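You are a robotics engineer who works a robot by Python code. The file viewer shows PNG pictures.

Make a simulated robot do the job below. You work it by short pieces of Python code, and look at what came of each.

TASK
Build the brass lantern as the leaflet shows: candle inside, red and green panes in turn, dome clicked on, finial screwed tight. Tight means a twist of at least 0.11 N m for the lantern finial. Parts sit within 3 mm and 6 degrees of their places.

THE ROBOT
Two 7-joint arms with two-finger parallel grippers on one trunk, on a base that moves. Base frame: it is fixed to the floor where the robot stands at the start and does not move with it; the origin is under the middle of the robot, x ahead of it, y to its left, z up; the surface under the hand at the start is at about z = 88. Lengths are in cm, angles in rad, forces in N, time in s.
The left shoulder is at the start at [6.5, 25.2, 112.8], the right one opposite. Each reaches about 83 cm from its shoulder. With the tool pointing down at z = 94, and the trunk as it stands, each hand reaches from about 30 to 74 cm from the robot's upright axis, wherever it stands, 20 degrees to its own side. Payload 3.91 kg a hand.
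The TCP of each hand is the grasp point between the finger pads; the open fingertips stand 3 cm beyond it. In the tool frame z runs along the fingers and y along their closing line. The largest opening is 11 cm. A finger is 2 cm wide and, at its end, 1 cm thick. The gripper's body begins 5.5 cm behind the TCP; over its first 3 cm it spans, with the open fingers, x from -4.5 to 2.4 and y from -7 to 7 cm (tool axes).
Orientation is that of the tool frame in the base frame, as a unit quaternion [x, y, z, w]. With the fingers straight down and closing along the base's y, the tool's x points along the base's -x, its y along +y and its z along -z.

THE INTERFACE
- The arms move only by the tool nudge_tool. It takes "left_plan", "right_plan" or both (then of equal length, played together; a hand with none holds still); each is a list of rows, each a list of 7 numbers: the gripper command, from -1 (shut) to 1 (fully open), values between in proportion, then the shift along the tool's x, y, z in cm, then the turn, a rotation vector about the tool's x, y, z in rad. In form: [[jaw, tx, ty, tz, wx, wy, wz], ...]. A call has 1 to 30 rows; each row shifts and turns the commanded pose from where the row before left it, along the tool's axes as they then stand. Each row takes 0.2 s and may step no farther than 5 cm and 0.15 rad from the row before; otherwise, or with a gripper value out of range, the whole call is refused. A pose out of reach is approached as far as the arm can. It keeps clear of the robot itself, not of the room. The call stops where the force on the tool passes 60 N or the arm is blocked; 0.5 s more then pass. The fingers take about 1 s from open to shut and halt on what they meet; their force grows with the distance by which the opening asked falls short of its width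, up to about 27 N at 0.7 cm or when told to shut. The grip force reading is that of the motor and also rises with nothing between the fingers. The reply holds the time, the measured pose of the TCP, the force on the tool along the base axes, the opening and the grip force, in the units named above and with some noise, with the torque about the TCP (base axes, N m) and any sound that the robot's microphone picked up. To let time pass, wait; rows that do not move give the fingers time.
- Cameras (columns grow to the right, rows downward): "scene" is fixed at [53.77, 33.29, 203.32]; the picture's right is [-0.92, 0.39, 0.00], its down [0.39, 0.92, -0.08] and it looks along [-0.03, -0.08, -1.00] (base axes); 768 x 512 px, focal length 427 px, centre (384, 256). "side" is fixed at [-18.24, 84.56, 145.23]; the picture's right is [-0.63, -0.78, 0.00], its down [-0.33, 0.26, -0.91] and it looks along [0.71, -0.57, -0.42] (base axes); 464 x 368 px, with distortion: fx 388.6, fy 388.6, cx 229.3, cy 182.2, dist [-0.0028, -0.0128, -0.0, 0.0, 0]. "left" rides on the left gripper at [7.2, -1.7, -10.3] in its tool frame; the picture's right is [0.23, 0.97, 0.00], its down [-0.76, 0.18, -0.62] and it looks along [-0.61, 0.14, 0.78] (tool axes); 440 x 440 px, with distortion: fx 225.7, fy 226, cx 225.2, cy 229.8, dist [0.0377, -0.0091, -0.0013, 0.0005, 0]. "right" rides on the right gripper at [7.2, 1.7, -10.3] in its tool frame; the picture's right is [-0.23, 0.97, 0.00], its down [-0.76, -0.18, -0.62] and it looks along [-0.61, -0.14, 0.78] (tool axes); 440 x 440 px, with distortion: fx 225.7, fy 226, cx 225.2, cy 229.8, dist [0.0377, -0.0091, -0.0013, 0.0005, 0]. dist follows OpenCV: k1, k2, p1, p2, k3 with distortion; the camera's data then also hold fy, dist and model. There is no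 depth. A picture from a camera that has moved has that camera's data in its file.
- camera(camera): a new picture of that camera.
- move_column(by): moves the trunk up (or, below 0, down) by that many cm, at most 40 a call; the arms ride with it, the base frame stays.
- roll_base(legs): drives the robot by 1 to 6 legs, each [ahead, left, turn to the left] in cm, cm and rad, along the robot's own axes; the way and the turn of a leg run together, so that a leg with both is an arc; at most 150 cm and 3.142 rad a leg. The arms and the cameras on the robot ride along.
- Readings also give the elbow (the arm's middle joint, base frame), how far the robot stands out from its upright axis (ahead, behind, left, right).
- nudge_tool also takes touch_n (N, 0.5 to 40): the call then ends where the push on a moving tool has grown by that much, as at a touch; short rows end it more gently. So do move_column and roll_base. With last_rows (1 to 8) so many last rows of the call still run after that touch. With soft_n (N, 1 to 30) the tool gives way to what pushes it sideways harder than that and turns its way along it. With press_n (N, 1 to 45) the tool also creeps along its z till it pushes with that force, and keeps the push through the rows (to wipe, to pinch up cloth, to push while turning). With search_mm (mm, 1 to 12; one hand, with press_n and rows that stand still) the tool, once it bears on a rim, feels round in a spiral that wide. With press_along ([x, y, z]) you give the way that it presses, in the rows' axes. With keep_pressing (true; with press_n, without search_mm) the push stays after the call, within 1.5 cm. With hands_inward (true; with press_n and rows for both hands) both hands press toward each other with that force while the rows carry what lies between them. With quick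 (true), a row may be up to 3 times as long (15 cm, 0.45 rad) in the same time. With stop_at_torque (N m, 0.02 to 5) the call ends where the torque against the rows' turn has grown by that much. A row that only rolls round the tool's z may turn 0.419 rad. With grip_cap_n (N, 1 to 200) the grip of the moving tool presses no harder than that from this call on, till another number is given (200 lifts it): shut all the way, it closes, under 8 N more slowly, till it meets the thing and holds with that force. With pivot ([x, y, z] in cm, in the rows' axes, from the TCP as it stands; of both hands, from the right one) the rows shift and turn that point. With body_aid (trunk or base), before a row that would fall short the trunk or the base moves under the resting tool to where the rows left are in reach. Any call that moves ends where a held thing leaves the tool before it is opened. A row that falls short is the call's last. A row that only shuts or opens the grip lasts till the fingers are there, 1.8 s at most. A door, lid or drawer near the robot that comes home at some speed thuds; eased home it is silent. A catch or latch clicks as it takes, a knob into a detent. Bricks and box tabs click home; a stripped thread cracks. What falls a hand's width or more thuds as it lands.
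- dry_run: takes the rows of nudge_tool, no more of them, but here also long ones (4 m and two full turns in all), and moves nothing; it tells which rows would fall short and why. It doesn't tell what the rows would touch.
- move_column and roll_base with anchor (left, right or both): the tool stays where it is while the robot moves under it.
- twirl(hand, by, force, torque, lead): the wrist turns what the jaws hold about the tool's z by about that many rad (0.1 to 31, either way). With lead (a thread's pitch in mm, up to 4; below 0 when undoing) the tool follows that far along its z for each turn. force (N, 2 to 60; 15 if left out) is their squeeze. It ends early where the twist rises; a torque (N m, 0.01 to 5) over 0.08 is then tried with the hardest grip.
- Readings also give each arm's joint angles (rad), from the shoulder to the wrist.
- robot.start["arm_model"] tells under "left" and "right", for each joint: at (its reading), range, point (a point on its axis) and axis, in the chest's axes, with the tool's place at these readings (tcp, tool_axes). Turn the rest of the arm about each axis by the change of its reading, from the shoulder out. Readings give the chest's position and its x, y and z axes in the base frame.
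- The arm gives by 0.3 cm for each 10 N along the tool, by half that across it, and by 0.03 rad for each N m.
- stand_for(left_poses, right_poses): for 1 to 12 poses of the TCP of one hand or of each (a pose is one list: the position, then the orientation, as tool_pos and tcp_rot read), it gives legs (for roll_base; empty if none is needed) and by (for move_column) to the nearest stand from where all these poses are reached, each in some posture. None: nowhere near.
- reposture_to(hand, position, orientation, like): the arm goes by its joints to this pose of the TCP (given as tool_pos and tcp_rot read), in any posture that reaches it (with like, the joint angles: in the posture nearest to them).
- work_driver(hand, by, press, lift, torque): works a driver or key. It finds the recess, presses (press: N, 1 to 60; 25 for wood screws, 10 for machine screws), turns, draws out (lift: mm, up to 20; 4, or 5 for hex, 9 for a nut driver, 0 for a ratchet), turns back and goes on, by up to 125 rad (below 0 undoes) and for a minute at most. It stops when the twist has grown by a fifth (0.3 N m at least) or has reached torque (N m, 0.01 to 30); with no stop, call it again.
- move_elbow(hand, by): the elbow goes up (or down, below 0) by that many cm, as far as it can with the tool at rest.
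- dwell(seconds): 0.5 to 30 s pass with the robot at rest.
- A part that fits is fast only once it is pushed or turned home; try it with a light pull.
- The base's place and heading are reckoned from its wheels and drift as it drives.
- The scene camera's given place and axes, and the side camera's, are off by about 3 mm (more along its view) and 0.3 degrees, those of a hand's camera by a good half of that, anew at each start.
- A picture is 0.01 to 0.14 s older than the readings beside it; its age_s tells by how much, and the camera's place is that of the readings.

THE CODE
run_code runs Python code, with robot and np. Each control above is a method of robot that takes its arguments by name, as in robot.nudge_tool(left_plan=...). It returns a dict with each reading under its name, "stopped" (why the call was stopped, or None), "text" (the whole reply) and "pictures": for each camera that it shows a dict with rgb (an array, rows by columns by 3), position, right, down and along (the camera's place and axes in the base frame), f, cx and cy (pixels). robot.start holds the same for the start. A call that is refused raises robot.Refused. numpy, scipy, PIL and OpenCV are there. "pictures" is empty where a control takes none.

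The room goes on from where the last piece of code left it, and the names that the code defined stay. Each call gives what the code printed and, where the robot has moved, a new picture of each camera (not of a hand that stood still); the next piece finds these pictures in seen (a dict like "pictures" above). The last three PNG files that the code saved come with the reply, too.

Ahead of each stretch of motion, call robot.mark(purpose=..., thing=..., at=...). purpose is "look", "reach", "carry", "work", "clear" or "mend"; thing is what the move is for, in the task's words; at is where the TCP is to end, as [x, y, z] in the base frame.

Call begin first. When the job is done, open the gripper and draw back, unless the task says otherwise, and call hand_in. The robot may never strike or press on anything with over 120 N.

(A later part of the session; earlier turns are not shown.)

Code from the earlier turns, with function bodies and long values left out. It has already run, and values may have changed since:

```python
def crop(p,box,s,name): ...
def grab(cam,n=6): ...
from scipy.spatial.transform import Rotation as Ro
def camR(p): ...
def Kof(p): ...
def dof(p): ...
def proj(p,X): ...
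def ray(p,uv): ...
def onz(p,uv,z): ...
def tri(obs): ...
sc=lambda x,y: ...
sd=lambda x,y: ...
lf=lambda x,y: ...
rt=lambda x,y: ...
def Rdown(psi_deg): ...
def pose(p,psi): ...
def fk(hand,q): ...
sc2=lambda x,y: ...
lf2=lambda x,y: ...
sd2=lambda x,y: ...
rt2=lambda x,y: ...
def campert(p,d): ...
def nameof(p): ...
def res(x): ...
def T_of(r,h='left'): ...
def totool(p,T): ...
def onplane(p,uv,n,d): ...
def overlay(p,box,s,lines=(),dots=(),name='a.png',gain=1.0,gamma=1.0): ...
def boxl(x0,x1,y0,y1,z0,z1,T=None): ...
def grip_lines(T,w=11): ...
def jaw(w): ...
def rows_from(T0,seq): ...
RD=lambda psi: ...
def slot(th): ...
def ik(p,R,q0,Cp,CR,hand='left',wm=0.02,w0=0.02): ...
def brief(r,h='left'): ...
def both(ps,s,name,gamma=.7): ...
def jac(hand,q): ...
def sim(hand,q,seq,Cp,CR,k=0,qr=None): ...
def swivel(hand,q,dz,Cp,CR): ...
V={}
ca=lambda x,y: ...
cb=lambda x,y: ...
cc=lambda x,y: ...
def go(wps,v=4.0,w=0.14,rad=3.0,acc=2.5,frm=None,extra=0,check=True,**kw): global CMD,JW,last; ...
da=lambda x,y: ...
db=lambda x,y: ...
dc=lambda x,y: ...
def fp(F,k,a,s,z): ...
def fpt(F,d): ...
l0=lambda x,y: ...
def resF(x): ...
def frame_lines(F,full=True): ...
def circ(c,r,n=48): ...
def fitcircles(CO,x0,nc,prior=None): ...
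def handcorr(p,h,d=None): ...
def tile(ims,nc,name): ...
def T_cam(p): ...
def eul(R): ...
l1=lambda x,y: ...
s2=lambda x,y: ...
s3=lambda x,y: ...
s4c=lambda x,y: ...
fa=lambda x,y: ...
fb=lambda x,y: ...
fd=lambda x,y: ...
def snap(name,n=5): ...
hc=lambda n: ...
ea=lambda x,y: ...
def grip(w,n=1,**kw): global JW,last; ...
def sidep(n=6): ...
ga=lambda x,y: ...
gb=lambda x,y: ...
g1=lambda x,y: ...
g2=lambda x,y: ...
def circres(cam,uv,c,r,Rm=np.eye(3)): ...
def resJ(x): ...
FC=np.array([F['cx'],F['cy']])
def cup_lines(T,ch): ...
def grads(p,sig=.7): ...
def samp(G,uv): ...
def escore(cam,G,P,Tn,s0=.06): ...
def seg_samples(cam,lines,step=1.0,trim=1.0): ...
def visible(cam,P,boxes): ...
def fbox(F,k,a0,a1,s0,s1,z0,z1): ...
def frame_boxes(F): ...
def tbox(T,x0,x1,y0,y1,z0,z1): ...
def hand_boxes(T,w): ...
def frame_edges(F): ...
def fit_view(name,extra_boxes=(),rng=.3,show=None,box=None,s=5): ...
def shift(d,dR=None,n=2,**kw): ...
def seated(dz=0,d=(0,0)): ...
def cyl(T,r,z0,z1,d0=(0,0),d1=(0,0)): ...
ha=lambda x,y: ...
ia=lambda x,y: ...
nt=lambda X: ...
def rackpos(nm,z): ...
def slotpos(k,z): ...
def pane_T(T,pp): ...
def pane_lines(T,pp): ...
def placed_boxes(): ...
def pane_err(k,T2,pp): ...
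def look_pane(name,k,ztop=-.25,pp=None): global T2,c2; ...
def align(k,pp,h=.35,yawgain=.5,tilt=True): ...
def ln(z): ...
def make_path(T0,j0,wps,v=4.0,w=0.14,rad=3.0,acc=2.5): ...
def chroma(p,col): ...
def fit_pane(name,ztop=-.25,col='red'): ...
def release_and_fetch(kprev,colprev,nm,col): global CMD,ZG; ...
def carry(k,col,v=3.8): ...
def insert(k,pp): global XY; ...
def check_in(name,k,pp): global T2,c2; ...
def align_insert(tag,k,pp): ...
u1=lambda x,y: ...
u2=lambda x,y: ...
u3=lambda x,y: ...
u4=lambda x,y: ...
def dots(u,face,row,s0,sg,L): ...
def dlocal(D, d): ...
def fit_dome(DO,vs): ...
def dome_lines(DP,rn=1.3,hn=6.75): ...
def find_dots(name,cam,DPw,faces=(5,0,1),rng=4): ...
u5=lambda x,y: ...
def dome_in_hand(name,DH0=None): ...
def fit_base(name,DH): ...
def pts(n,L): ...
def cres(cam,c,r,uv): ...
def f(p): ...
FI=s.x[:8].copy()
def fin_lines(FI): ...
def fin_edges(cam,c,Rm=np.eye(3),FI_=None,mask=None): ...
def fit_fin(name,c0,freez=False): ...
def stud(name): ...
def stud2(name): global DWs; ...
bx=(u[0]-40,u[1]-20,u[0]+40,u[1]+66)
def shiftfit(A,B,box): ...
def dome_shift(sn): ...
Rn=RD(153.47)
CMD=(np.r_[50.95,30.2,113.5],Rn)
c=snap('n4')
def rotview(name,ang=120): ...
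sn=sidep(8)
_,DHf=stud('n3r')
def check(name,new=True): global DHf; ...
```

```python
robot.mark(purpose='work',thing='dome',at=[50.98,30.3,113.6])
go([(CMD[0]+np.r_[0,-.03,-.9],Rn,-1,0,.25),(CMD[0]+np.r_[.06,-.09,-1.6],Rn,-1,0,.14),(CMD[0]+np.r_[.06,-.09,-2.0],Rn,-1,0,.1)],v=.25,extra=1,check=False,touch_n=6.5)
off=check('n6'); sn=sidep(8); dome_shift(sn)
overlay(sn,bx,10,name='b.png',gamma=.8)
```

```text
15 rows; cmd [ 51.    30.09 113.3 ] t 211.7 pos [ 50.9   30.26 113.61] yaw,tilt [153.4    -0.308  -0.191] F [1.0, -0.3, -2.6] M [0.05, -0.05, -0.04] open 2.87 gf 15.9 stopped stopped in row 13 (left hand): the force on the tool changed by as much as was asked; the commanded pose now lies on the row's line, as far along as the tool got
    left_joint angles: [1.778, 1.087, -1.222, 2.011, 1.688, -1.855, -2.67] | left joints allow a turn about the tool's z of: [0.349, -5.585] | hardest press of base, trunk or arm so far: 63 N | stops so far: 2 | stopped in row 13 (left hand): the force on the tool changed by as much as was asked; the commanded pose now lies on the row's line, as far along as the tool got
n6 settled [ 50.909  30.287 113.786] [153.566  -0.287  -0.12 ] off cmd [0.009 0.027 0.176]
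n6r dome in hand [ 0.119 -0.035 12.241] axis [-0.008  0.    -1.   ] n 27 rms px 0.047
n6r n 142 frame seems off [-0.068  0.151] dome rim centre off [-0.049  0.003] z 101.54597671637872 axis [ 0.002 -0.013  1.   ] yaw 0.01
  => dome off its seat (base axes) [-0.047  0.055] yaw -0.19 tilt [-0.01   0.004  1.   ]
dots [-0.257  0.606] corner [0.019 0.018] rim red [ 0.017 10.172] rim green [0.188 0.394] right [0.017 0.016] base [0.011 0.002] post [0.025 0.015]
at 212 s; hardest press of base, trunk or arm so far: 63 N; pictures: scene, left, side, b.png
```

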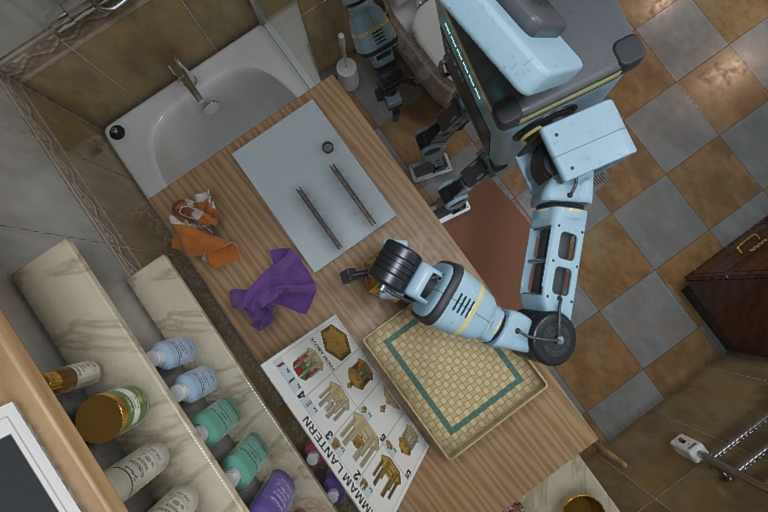

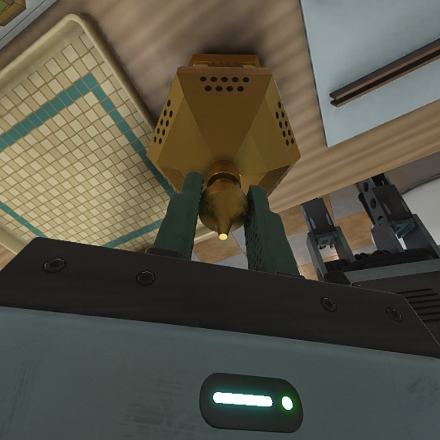

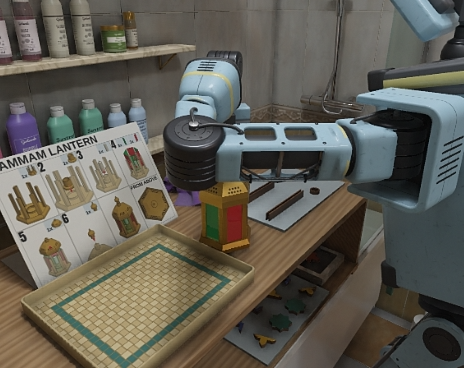

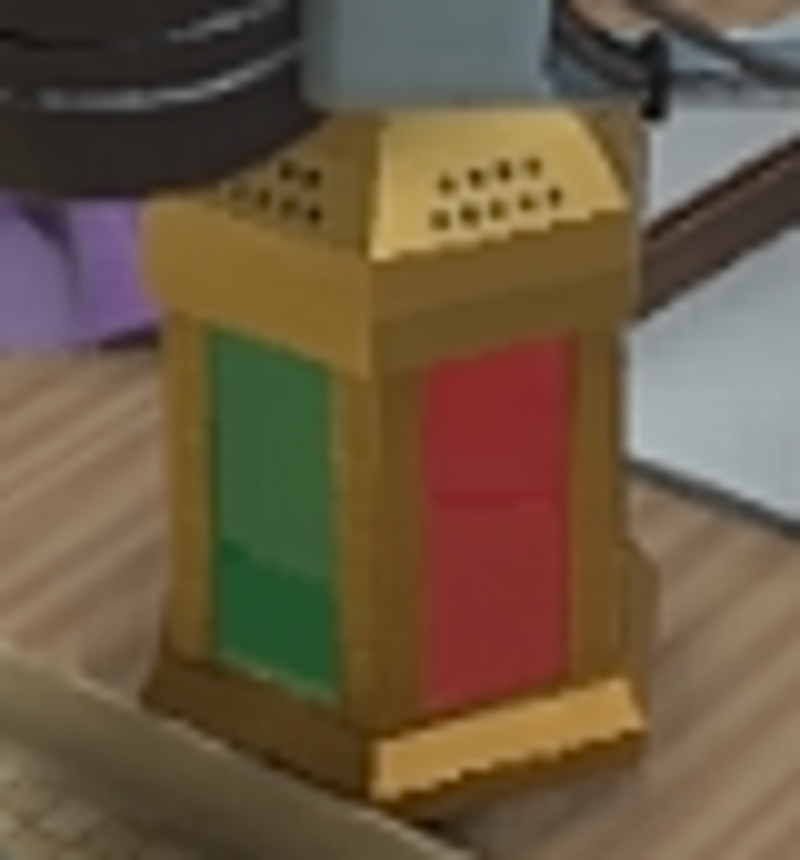

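```python
d=Rn.T@np.array([.07,-.04,-.2])
last=robot.nudge_tool(left_plan=[[-1,*d,0,0,0]]+[[-1,0,0,0,0,0,0]]*5,press_n=12); brief(last)
off=check('n7'); sn=sidep(8); dome_shift(sn)
overlay(sn,bx,10,name='b.png',gamma=.8)
```

```text
t 213.0 pos [ 51.1   30.16 113.47] yaw,tilt [153.4    -0.308  -0.191] F [1.1, 0.7, 8.3] M [-0.04, -0.06, 0.01] open 2.87 gf 16.7 stopped None
    left_mean force: [1.68, -0.07, 9.79] | left_joint angles: [1.775, 1.084, -1.222, 2.007, 1.682, -1.855, -2.672] | left joints allow a turn about the tool's z of: [0.349, -5.585] | hardest press of base, trunk or arm so far: 63 N | stops so far: 2
n7 settled [ 50.95   30.283 113.624] [153.49   -0.39   -0.085] off cmd [0.05  0.023 0.014]
n7r dome in hand [-0.016 -0.016 12.223] axis [ 0.006 -0.003 -1.   ] n 27 rms px 0.052
n7r n 149 frame seems off [-0.091  0.094] dome rim centre off [-0.033 -0.02 ] z 101.40113090079475 axis [-0.001 -0.001  1.   ] yaw -0.08
  => dome off its seat (base axes) [-0.076  0.053] yaw -0.28 tilt [ 0.002 -0.     1.   ]
dots [-0.139  0.301] corner [-0.015  0.406] rim red [0.01  0.079] rim green [0.017 0.061] right [ 0.081 -0.032] base [0.01  0.003] post [-0.02   2.018]
at 213 s; hardest press of base, trunk or arm so far: 63 N; pictures: scene, side, b.png
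```

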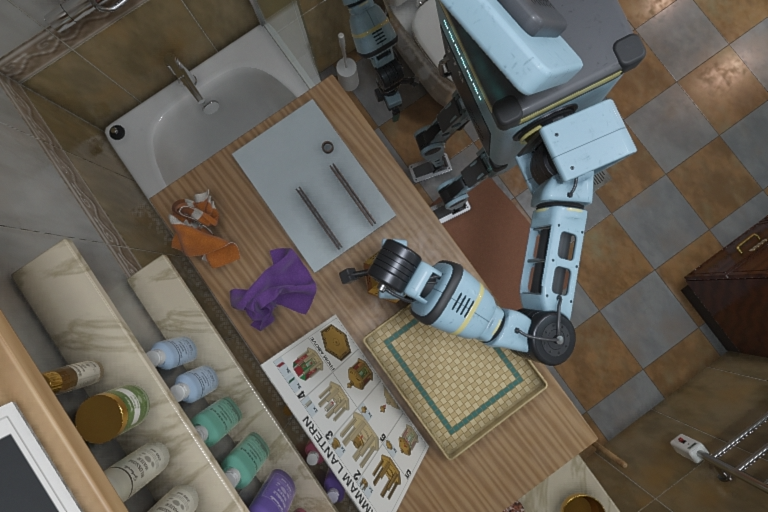

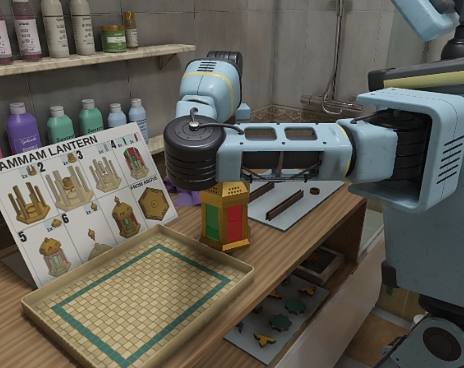

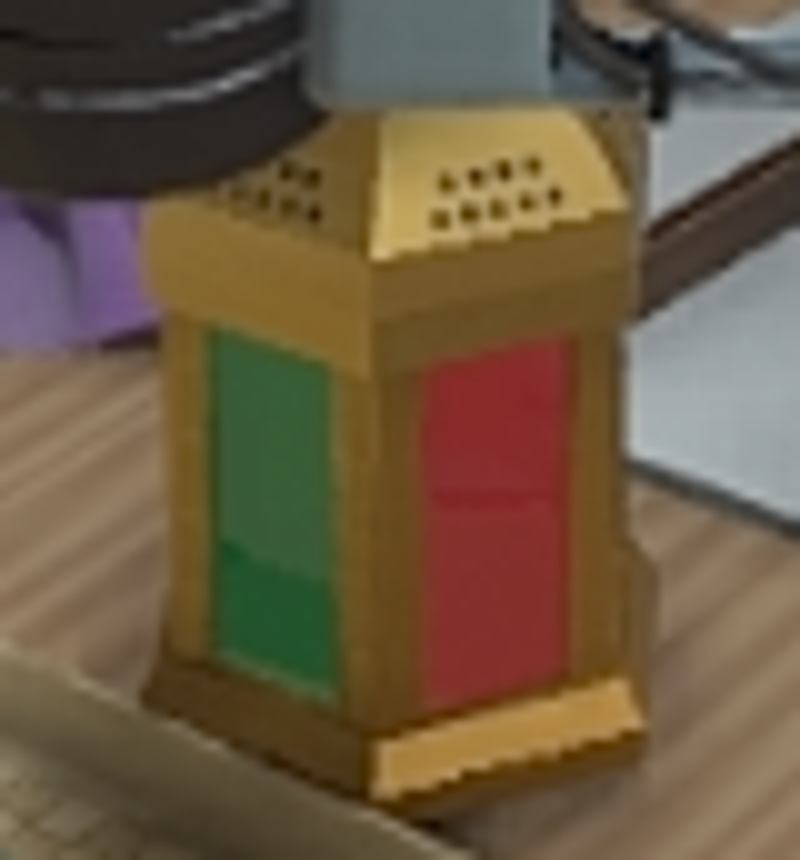

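```python
last=robot.nudge_tool(left_plan=[[-1,0,0,0,0,0,0]]*6,press_n=21,grip_cap_n=200); brief(last)
off=check('n8'); sn=sidep(8); dome_shift(sn)
overlay(sn,bx,10,name='b.png',gamma=.8)
```

```text
t 214.4 pos [ 51.02  30.22 113.41] yaw,tilt [153.401  -0.335  -0.079] F [1.2, -1.3, 17.8] M [0.02, -0.01, 0.0] open 2.84 gf 26.4 stopped None
    left_mean force: [1.46, -0.44, 15.66] | left_joint angles: [1.77, 1.086, -1.222, 2.007, 1.677, -1.852, -2.674] | left joints allow a turn about the tool's z of: [0.349, -5.585] | hardest press of base, trunk or arm so far: 63 N | stops so far: 2
n8 settled [ 51.031  30.357 113.372] [153.501  -0.512   0.004] off cmd [ 0.131  0.097 -0.238]
n8r dome in hand [ 0.004  0.008 12.044] axis [ 0.006 -0.004 -1.   ] n 27 rms px 0.059
n8r n 144 frame seems off [-0.184  0.167] dome rim centre off [-0.051 -0.027] z 101.32830215523111 axis [ 0.    -0.002  1.   ] yaw -0.09
  => dome off its seat (base axes) [-0.073  0.072] yaw -0.29 tilt [ 0. -0.  1.]
dots [-0.227  0.334] corner [-0.319  0.582] rim red [0.01  0.325] rim green [-0.036  0.352] right [-0.003  0.035] base [0.006 0.01 ] post [0.013 0.008]
at 214 s; hardest press of base, trunk or arm so far: 63 N; pictures: scene, side, b.png
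```

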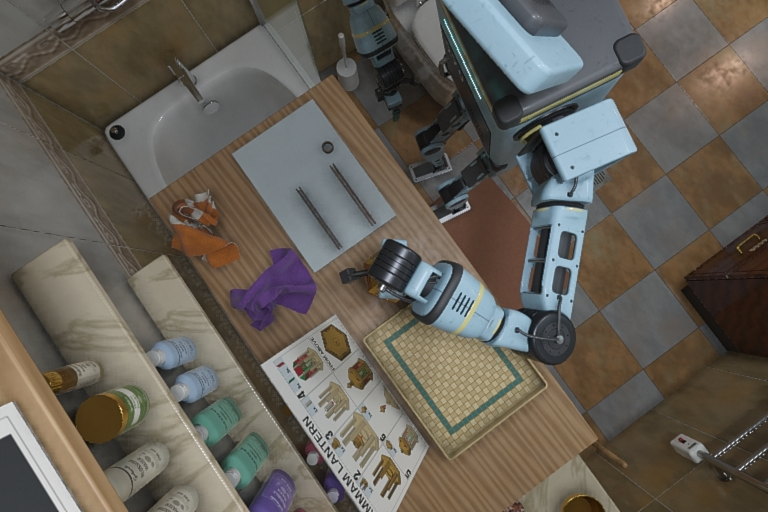

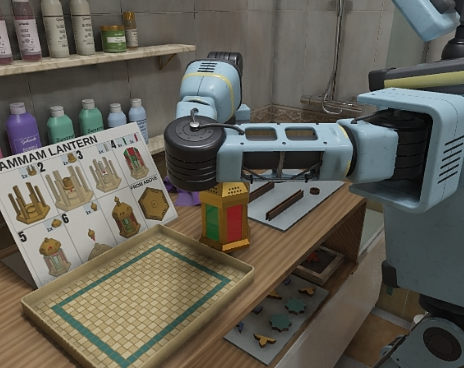

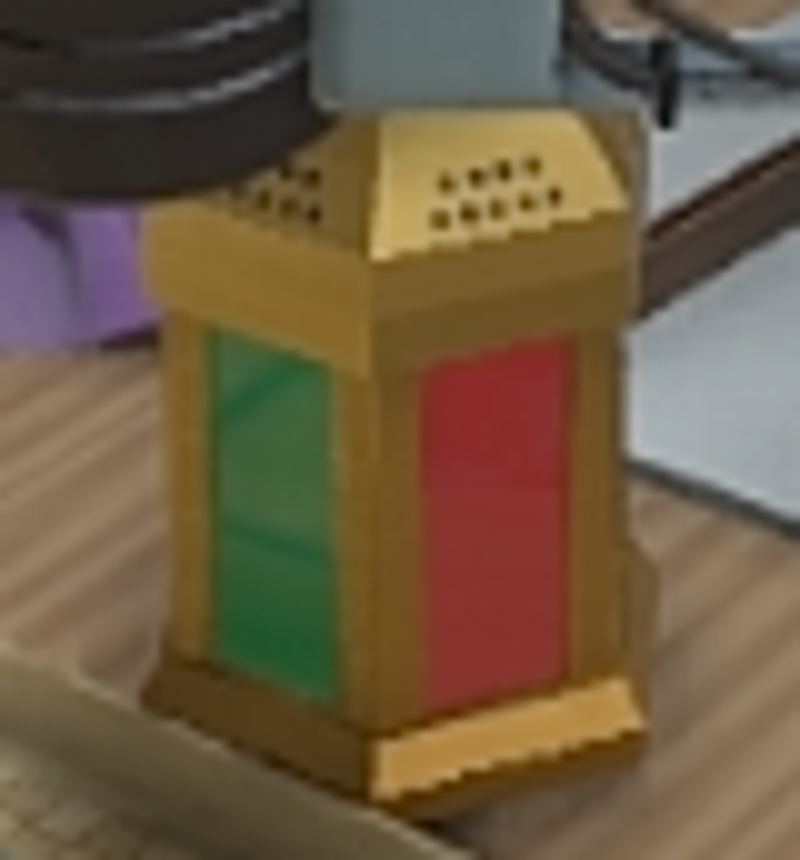

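```python
robot.mark(purpose='mend',thing='dome',at=[51.0,30.2,118.0])
CMD=(np.r_[51.06,30.06,112.8],Rn)
go([(CMD[0]+np.r_[.02,0,1.8],Rn,-1,0,.45),(CMD[0]+np.r_[.02,0,5.2],Rn,-1,0,1.0)],v=1.0,extra=2,check=False)
off=check('n9'); sn=sidep(4)
overlay(sn,bx,10,name='b.png',gamma=.8)
```

```text
11 rows; cmd [ 51.08  30.06 118.  ] t 216.7 pos [ 51.04  30.51 117.72] yaw,tilt [153.512   0.112   0.026] F [-0.2, 0.6, -2.7] M [-0.01, -0.03, 0.0] open 2.84 gf 25.9 stopped None
    left_mean force: [0.02, 0.08, -2.18] | left_joint angles: [1.908, 1.061, -1.255, 1.958, 1.77, -1.918, -2.667] | left joints allow a turn about the tool's z of: [0.349, -5.76] | hardest press of base, trunk or arm so far: 63 N | stops so far: 2
n9 settled [ 50.993  30.376 117.683] [153.478   0.093   0.149] off cmd [-0.087  0.316 -0.317]
n9r dome in hand [ 0.241  0.018 12.055] axis [-0.018 -0.004 -1.   ] n 27 rms px 0.045
n9r n 137 frame seems off [-0.181  0.2  ] dome rim centre off [-0.019  0.009] z 105.62667078452183 axis [-0.001 -0.016  1.   ] yaw -0.14
  => dome off its seat (base axes) [-0.058  0.026] yaw -0.34 tilt [-0.01   0.008  1.   ]
at 217 s; hardest press of base, trunk or arm so far: 63 N; pictures: scene, left, side, b.png
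```

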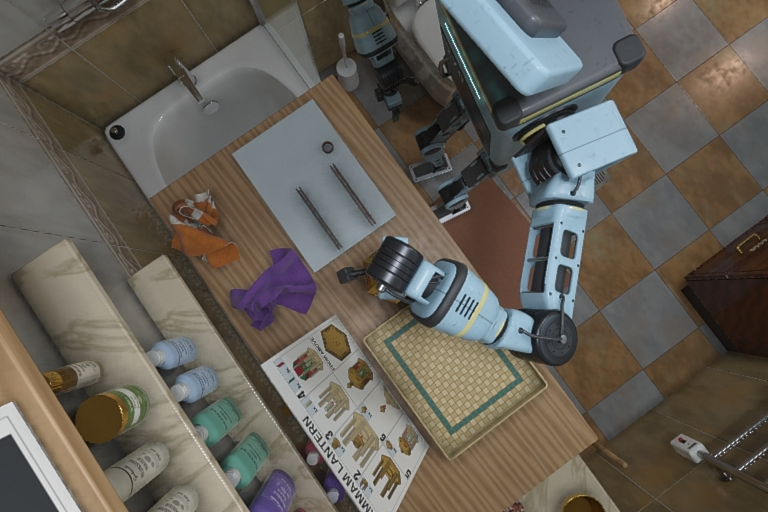

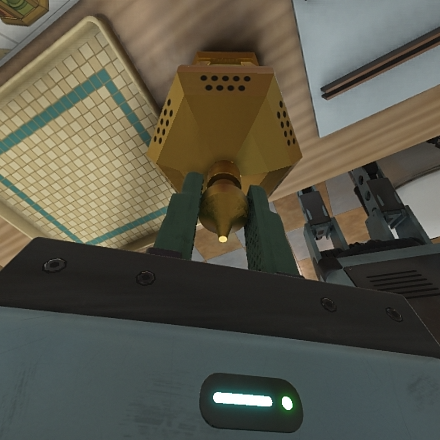

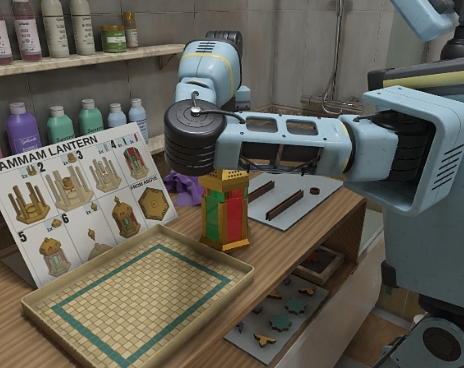

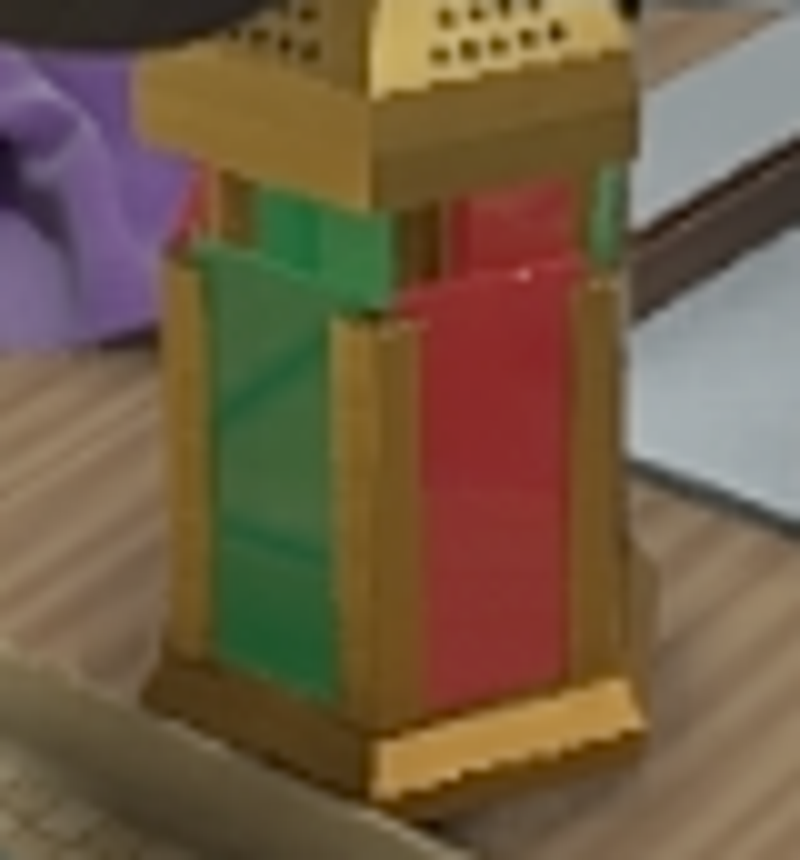

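```python
robot.mark(purpose='carry',thing='dome',at=[51.05,30.2,113.4])
Rn=RD(153.7)
go([(CMD[0]+np.r_[.03,-.01,-2.95],Rn,-1)],v=.7,extra=2,check=False)
off=check('n10'); sn=sidep(4)
overlay(sn,bx,10,name='b.png',gamma=.8)
```

```text
8 rows; cmd [ 51.11  30.05 115.05] t 218.4 pos [ 50.87  30.41 114.6 ] yaw,tilt [153.512   0.112   0.026] F [0.6, 0.3, -2.1] M [-0.01, 0.01, 0.01] open 2.84 gf 26.3 stopped None
    left_mean force: [0.1, -0.13, -2.53] | left_joint angles: [1.845, 1.086, -1.271, 1.993, 1.719, -1.861, -2.674] | left joints allow a turn about the tool's z of: [0.349, -5.585] | hardest press of base, trunk or arm so far: 63 N | stops so far: 2
n10 settled [ 50.873  30.578 114.577] [153.489   0.15    0.055] off cmd [-0.237  0.528 -0.473]
n10r dome in hand [ 0.239  0.018 12.055] axis [-0.018 -0.004 -1.   ] n 27 rms px 0.042
n10r n 165 frame seems off [-0.15   0.044] dome rim centre off [-0.14  -0.043] z 102.52158351909674 axis [-0.003 -0.015  1.   ] yaw -0.14
  => dome off its seat (base axes) [-0.042  0.157] yaw -0.34 tilt [-0.009  0.009  1.   ]
at 218 s; hardest press of base, trunk or arm so far: 63 N; pictures: scene, left, side, b.png
```

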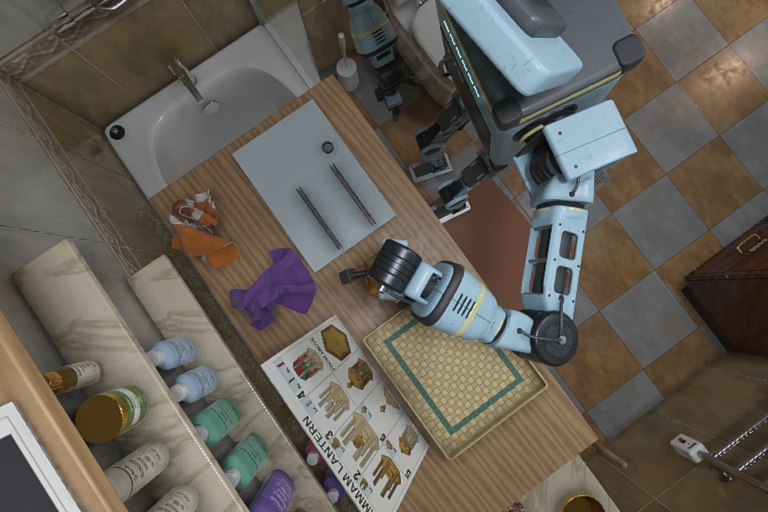

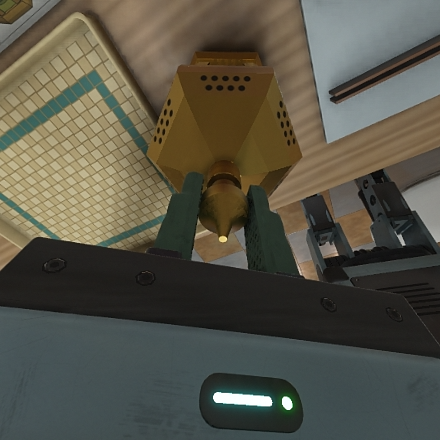

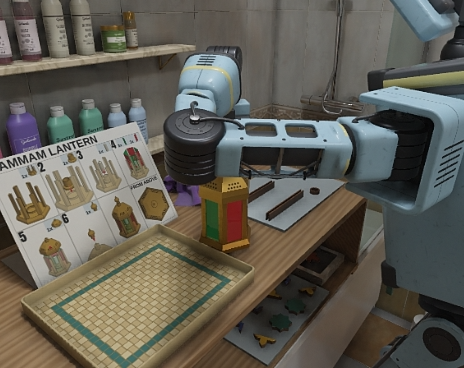

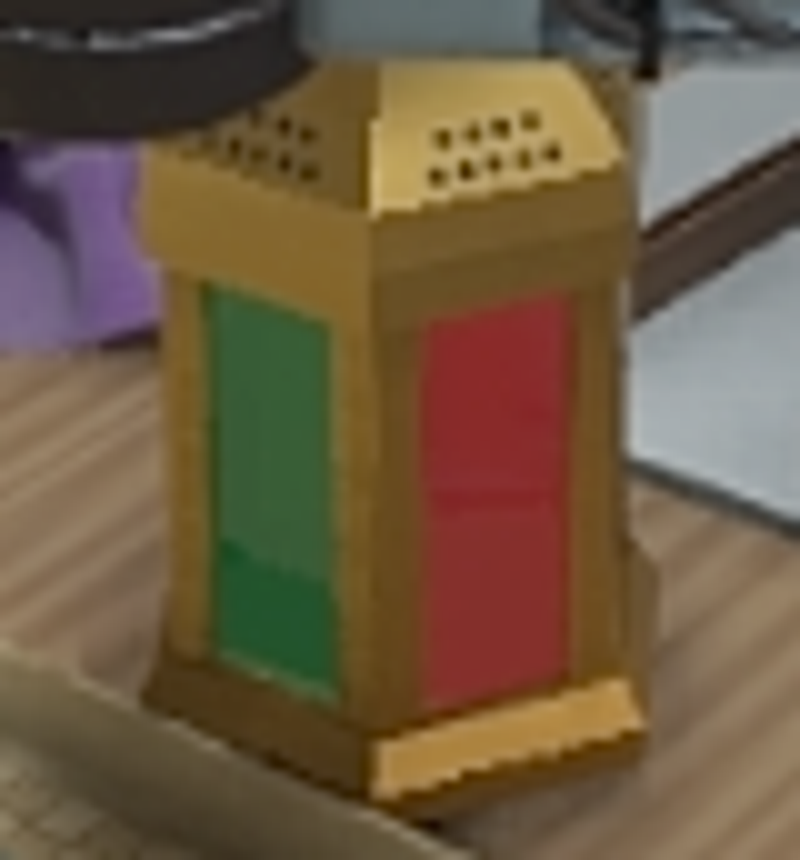

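```python
Rn=RD(153.9)
go([(CMD[0]+np.r_[.04,-.12,-.15],Rn,-1)],v=.2,extra=2,check=False,touch_n=3)
off=check('n11')
```

```text
5 rows; cmd [ 51.15  29.93 114.9 ] t 219.6 pos [ 51.04  30.17 114.56] yaw,tilt [153.512   0.112   0.026] F [-0.5, -0.8, -3.0] M [0.0, 0.0, 0.01] open 2.84 gf 26.8 stopped None
    left_mean force: [-0.12, -0.17, -2.64] | left_joint angles: [1.843, 1.08, -1.272, 1.991, 1.717, -1.857, -2.67] | left joints allow a turn about the tool's z of: [0.349, -5.585] | hardest press of base, trunk or arm so far: 63 N | stops so far: 2
n11 settled [ 51.062  30.295 114.523] [153.537   0.035   0.07 ] off cmd [-0.088  0.365 -0.377]
n11r dome in hand [ 0.238  0.019 12.055] axis [-0.018 -0.004 -1.   ] n 27 rms px 0.048
n11r n 135 frame seems off [-0.129  0.189] dome rim centre off [-0.025  0.136] z 102.46745930543445 axis [-0.002 -0.017  1.   ] yaw -0.09
  => dome off its seat (base axes) [ 0.055 -0.032] yaw -0.29 tilt [-0.011  0.009  1.   ]
at 220 s; hardest press of base, trunk or arm so far: 63 N; pictures: scene, side
```

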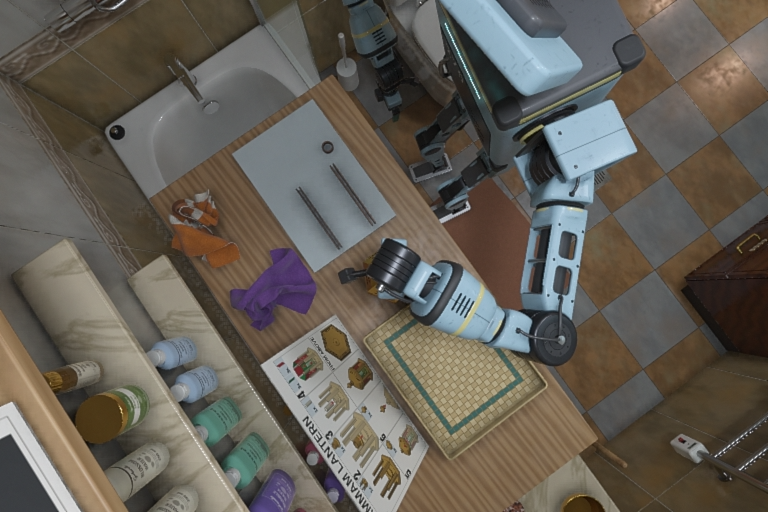

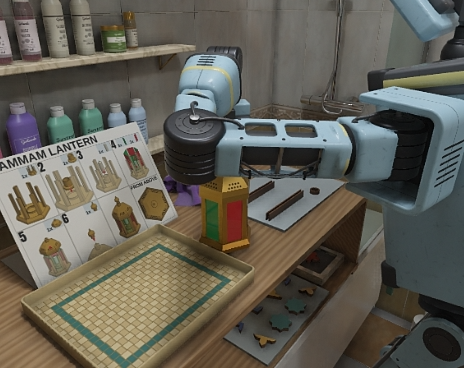

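```python
robot.mark(purpose='work',thing='dome',at=[51.05,30.25,113.4])
go([(CMD[0]+np.r_[.0,-.01,-1.4],Rn,-1)],v=.18,extra=3,check=False,touch_n=16)
off=check('n12'); sn=sidep(8); dome_shift(sn)
overlay(sn,bx,10,name='b.png',gamma=.8)
```

```text
13 rows; cmd [ 51.15  29.92 113.5 ] t 222.4 pos [ 51.11  30.18 113.4 ] yaw,tilt [153.985   0.     -0.   ] F [0.3, -0.1, 5.4] M [0.06, -0.02, 0.03] open 2.84 gf 27.0 stopped None
    left_mean force: [0.27, 0.41, 5.58] | left_joint angles: [1.819, 1.084, -1.279, 2.004, 1.695, -1.836, -2.662] | left joints allow a turn about the tool's z of: [0.349, -5.585] | hardest press of base, trunk or arm so far: 63 N | stops so far: 2
n12 settled [ 51.071  30.13  113.365] [154.055   0.009   0.242] off cmd [-0.079  0.21  -0.135]
n12r dome in hand [ 0.099 -0.005 12.05 ] axis [-0.003 -0.002 -1.   ] n 27 rms px 0.048
n12r n 144 frame seems off [-0.122  0.173] dome rim centre off [0.056 0.089] z 101.31416943225088 axis [ 0.001 -0.001  1.   ] yaw 0.15
  => dome off its seat (base axes) [-0.026 -0.079] yaw -0.05 tilt [ 0.001 -0.002  1.   ]
dots [0.517 0.031] corner [0.371 0.072] rim red [0.01  0.068] rim green [-0.001  0.013] right [0.023 0.002] base [0.008 0.003] post [0.011 0.011]
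at 222 s; hardest press of base, trunk or arm so far: 63 N; pictures: scene, left, side, b.png
```

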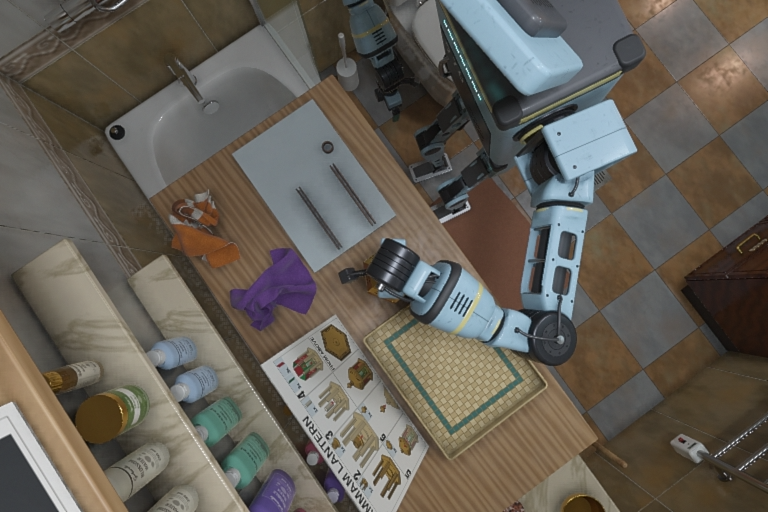

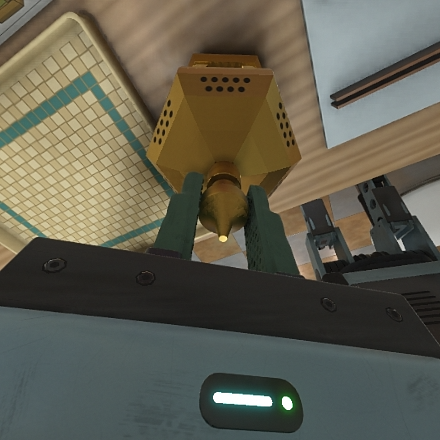

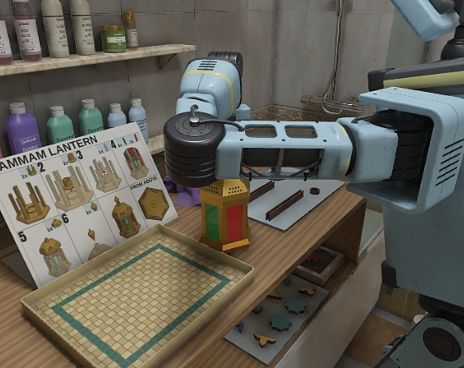

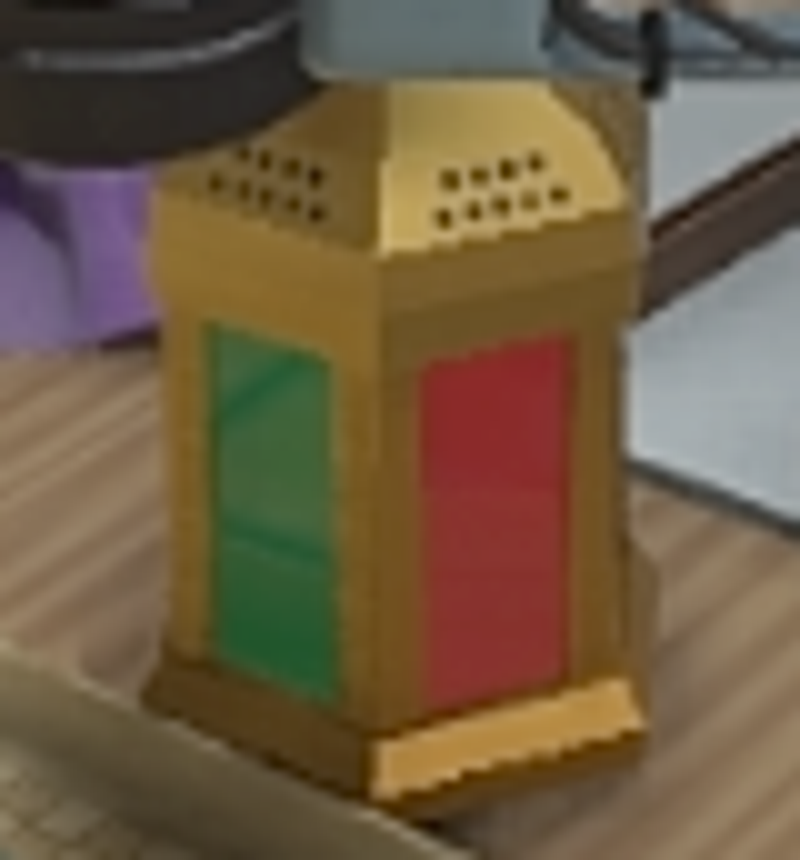

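```python
d=Rn.T@np.array([.01,.04,-.15])
last=robot.nudge_tool(left_plan=[[-1,*d,0,0,0]]+[[-1,0,0,0,0,0,0]]*5,press_n=20); brief(last)
off=check('n13'); sn=sidep(8); dome_shift(sn)
overlay(sn,bx,10,name='b.png',gamma=.8)
```

```text
t 223.8 pos [ 51.11  30.18 113.4 ] yaw,tilt [153.985  -0.223  -0.052] F [-0.6, -0.2, 16.1] M [0.0, 0.01, 0.02] open 2.84 gf 26.4 stopped None
    left_mean force: [-0.64, 0.35, 17.4] | left_joint angles: [1.815, 1.086, -1.276, 2.004, 1.691, -1.833, -2.665] | left joints allow a turn about the tool's z of: [0.349, -5.585] | hardest press of base, trunk or arm so far: 63 N | stops so far: 2
n13 settled [ 51.003  30.288 113.321] [154.082  -0.229   0.137] off cmd [-0.147  0.368 -0.179]
n13r dome in hand [ 0.043 -0.003 12.044] axis [ 0.002 -0.004 -1.   ] n 27 rms px 0.057
n13r n 148 frame seems off [-0.233  0.046] dome rim centre off [0.063 0.076] z 101.27735415278354 axis [ 0.    -0.001  1.   ] yaw 0.18
  => dome off its seat (base axes) [-0.041 -0.079] yaw -0.02 tilt [ 0.002 -0.001  1.   ]
dots [0.22  0.108] corner [0.305 0.208] rim red [0.01  0.024] rim green [0.01  0.011] right [ 0.038 -0.001] base [0.006 0.006] post [0.008 0.003]
at 224 s; hardest press of base, trunk or arm so far: 63 N; pictures: scene, side, b.png
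```

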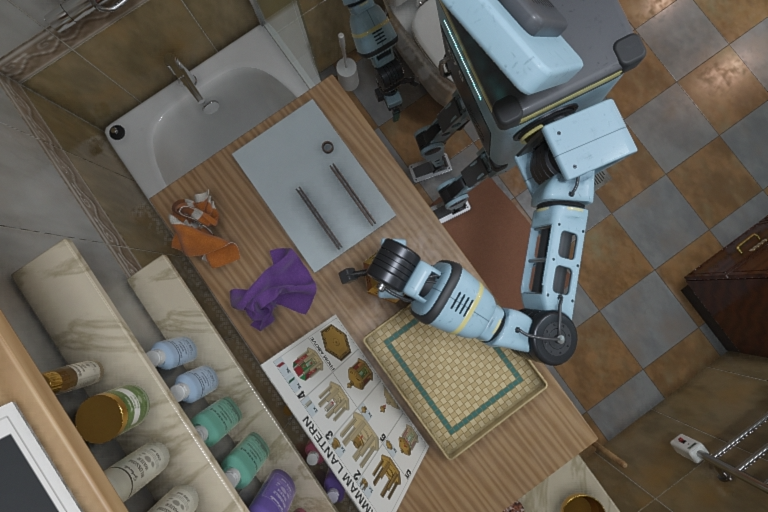

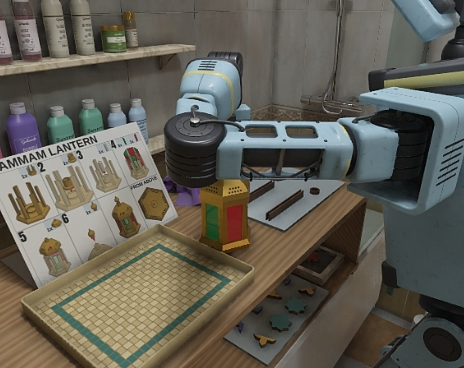

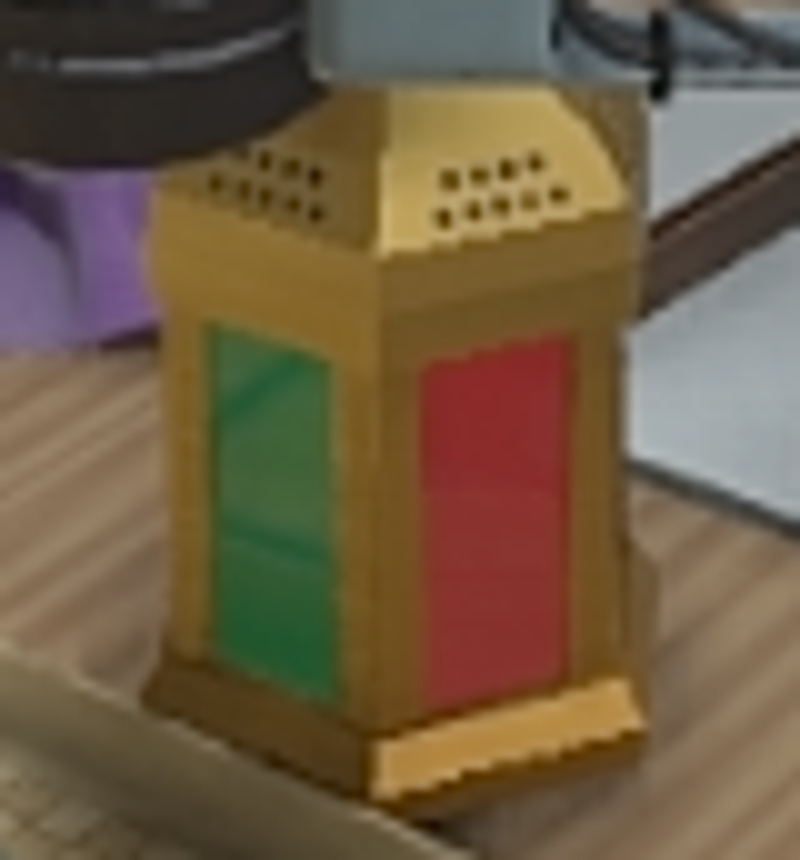

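```python
robot.mark(purpose='mend',thing='dome',at=[51.05,30.3,110.7])
JW=jaw(3.8)
last=robot.nudge_tool(left_plan=[[-1,0,0,-.3,0,0,0],[-1,0,0,-.27,0,0,0],[JW,0,0,0,0,0,0]]); brief(last)
off=check('n14')
CMD=(np.r_[51.05,30.2,113.4],Rn)
go([(CMD[0]+np.r_[.0,.02,-2.0],Rn,JW,0,.5),(CMD[0]+np.r_[.0,.02,-3.3],Rn,JW,0,.2)],v=.5,extra=1,check=False,touch_n=9)
snap('n15'); stud2('n15'); sn=sidep(8); dome_shift(sn)
overlay(sn,bx,10,name='b.png',gamma=.8)
```

```text
t 224.8 pos [ 51.12  30.06 113.2 ] yaw,tilt [153.985  -0.112  -0.026] F [-0.5, 0.2, -0.9] M [-0.01, -0.02, -0.02] open 3.75 gf 0.0 stopped None
    left_joint angles: [1.81, 1.089, -1.276, 2.007, 1.689, -1.831, -2.665] | left joints allow a turn about the tool's z of: [0.349, -5.585] | hardest press of base, trunk or arm so far: 63 N | stops so far: 2
n14 settled [ 51.015  30.275 113.055] [154.024  -0.119   0.139] off cmd [-0.135  0.355 -0.445]
n14r dome in hand [ 0.123  0.065 11.789] axis [ 0.001 -0.003 -1.   ] n 27 rms px 0.054
n14r n 146 frame seems off [-0.105  0.114] dome rim centre off [0.016 0.089] z 101.26602048707016 axis [-0. -0.  1.] yaw 0.13
  => dome off its seat (base axes) [-0.005 -0.044] yaw -0.07 tilt [ 0.003 -0.001  1.   ]
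13 rows; cmd [ 51.05  30.22 110.1 ] t 227.6 pos [ 51.13  30.19 110.7 ] yaw,tilt [153.985  -0.473   0.008] F [0.1, -0.2, 1.0] M [0.0, -0.02, 0.01] open 3.75 gf 0.1 stopped stopped in row 11 (left hand): the force on the tool changed by as much as was asked; the commanded pose now lies on the row's line, as far along as the tool got
    left_joint angles: [1.758, 1.1, -1.29, 2.028, 1.641, -1.78, -2.667] | left joints allow a turn about the tool's z of: [0.349, -5.585] | heard: snap | hardest press of base, trunk or arm so far: 63 N | stops so far: 2 | stopped in row 11 (left hand): the force on the tool changed by as much as was asked; the commanded pose now lies on the row's line, as far along as the tool got
n15 settled [ 51.04   30.21  110.689] [153.927  -0.413   0.15 ] off cmd [-0.09   0.02  -0.011]
n15 dome in hand [-0.046 -0.023  9.288] axis [ 0.004 -0.004 -1.   ] n 27 rms px 0.052
  stud top in tool: by vertical [-0.    -0.073 -0.189] by fitted tilt [-0.012 -0.064 -0.189]
  dome in base [ 51.076  30.276 101.401] axis [-0.002 -0.     1.   ] yaw 0.00839707013693669
dots [-0.024  0.053] corner [-0.03  -0.007] rim red [0.01  0.019] rim green [ 0.01  -0.019] right [0.017 0.006] base [0.014 0.006] post [0.009 0.011]
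at 228 s; hardest press of base, trunk or arm so far: 63 N; pictures: scene, left, side, b.png
```

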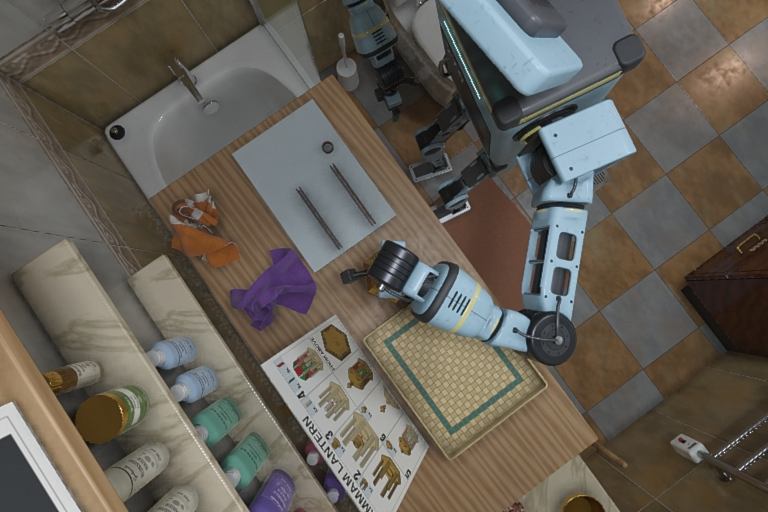

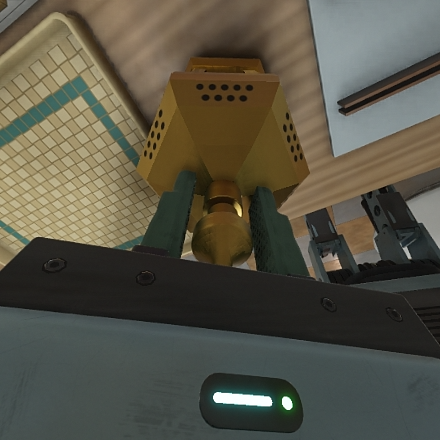

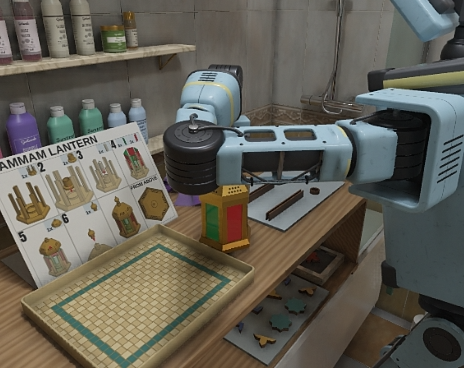

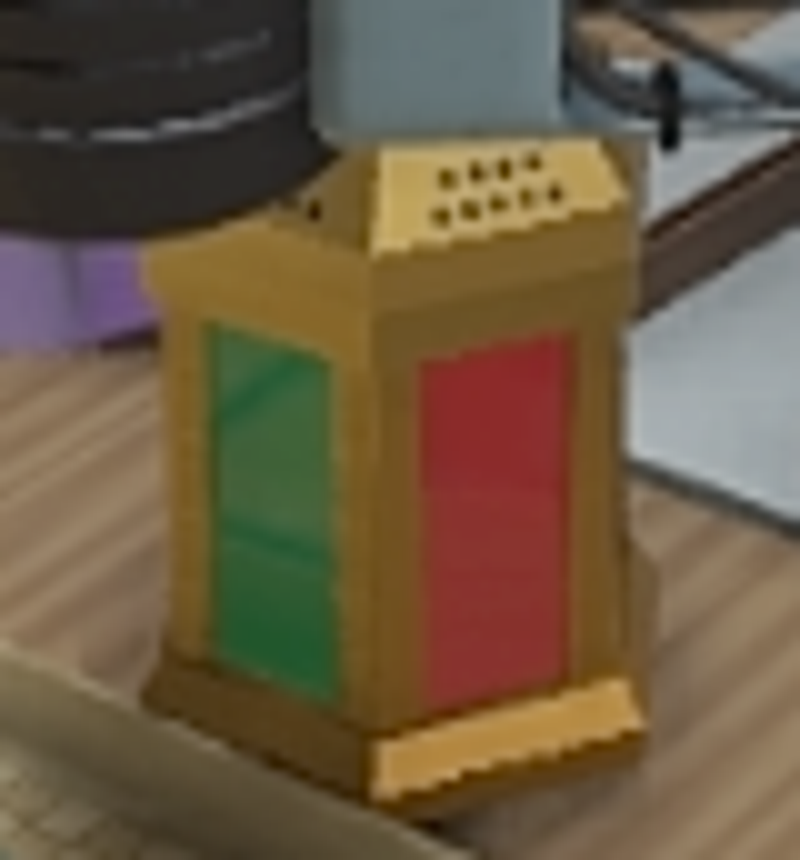

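```python
def fin_height(name,DHn=None,show=False):
    """height of the band's top edge over the dome's neck top, from one view"""
    T=V[name]['T']; cam=hc(name); G=grads(cam,.6)
    if DHn is None: _,DHn=stud2(name)
    o=T[0]+T[1]@DHn[0]; Rw=T[1]@DHn[1]; o2=o+Rw@[0,0,2.5]; nt=o2+np.array([0,0,1.])*(8.657-2.5)
    hs=np.arange(2.4,3.9,.01); best=max((escore(cam,G,*fin_edges(cam,nt+[0,0,h]+T[1]@[0,dy,0]),.03).sum(),h,dy) for h in hs for dy in np.arange(-.1,.11,.025))
    print('  band top over neck top',round(best[1],2),'dy',round(best[2],2),'(standing on the mat it was',round(FI[3]-FI[7],2),'to',round(FI[3]-88.85,2),')')
    return nt,best[1]
for n in('n2','n3','n14','n15'): nt,h=fin_height(n)
c=hc('n15')
tile([overlay(c,(180,170,270,270),8,name=None,gamma=.6),overlay(c,(180,170,270,270),8,lines=[circ(nt,1.18),circ(nt,.81),circ(nt+[0,0,h],1.454)],name=None,gamma=.6)],2,'a.png')
```

```text
n2 dome in hand [ 0.018  0.077 12.774] axis [-0.001 -0.    -1.   ] n 27 rms px 0.074
  stud top in tool: by vertical [-0.003  0.079  3.297] by fitted tilt [0.008 0.073 3.297]
  dome in base [ 50.988  30.307 101.333] axis [-0.001  0.001  1.   ] yaw 0.16150265973568878
  band top over neck top 3.4 dy -0.1 (standing on the mat it was 2.79 to 2.94 )
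n3 dome in hand [ 0.066 -0.026 12.235] axis [-0.002 -0.001 -1.   ] n 27 rms px 0.052
  stud top in tool: by vertical [ 0.086 -0.03   2.758] by fitted tilt [ 0.049 -0.034  2.758]
  dome in base [ 51.095  30.396 101.346] axis [-0.004  0.003  1.   ] yaw -0.15815993595929
  band top over neck top 3.03 dy -0.03 (standing on the mat it was 2.79 to 2.94 )
n14 dome in hand [ 0.123  0.065 11.789] axis [ 0.001 -0.003 -1.   ] n 27 rms px 0.054
  stud top in tool: by vertical [0.13  0.035 2.312] by fitted tilt [0.13  0.035 2.312]
  dome in base [ 51.121  30.192 101.266] axis [0. 0. 1.] yaw 0.12713910821376828
  band top over neck top 2.94 dy -0.0 (standing on the mat it was 2.79 to 2.94 )
n15 dome in hand [-0.046 -0.023  9.288] axis [ 0.004 -0.004 -1.   ] n 27 rms px 0.052
  stud top in tool: by vertical [-0.    -0.073 -0.189] by fitted tilt [-0.012 -0.064 -0.189]
  dome in base [ 51.076  30.276 101.401] axis [-0.002 -0.     1.   ] yaw 0.00839707013693669
  band top over neck top 2.92 dy -0.0 (standing on the mat it was 2.79 to 2.94 )
at 228 s; hardest press of base, trunk or arm so far: 63 N; pictures: a.png
```

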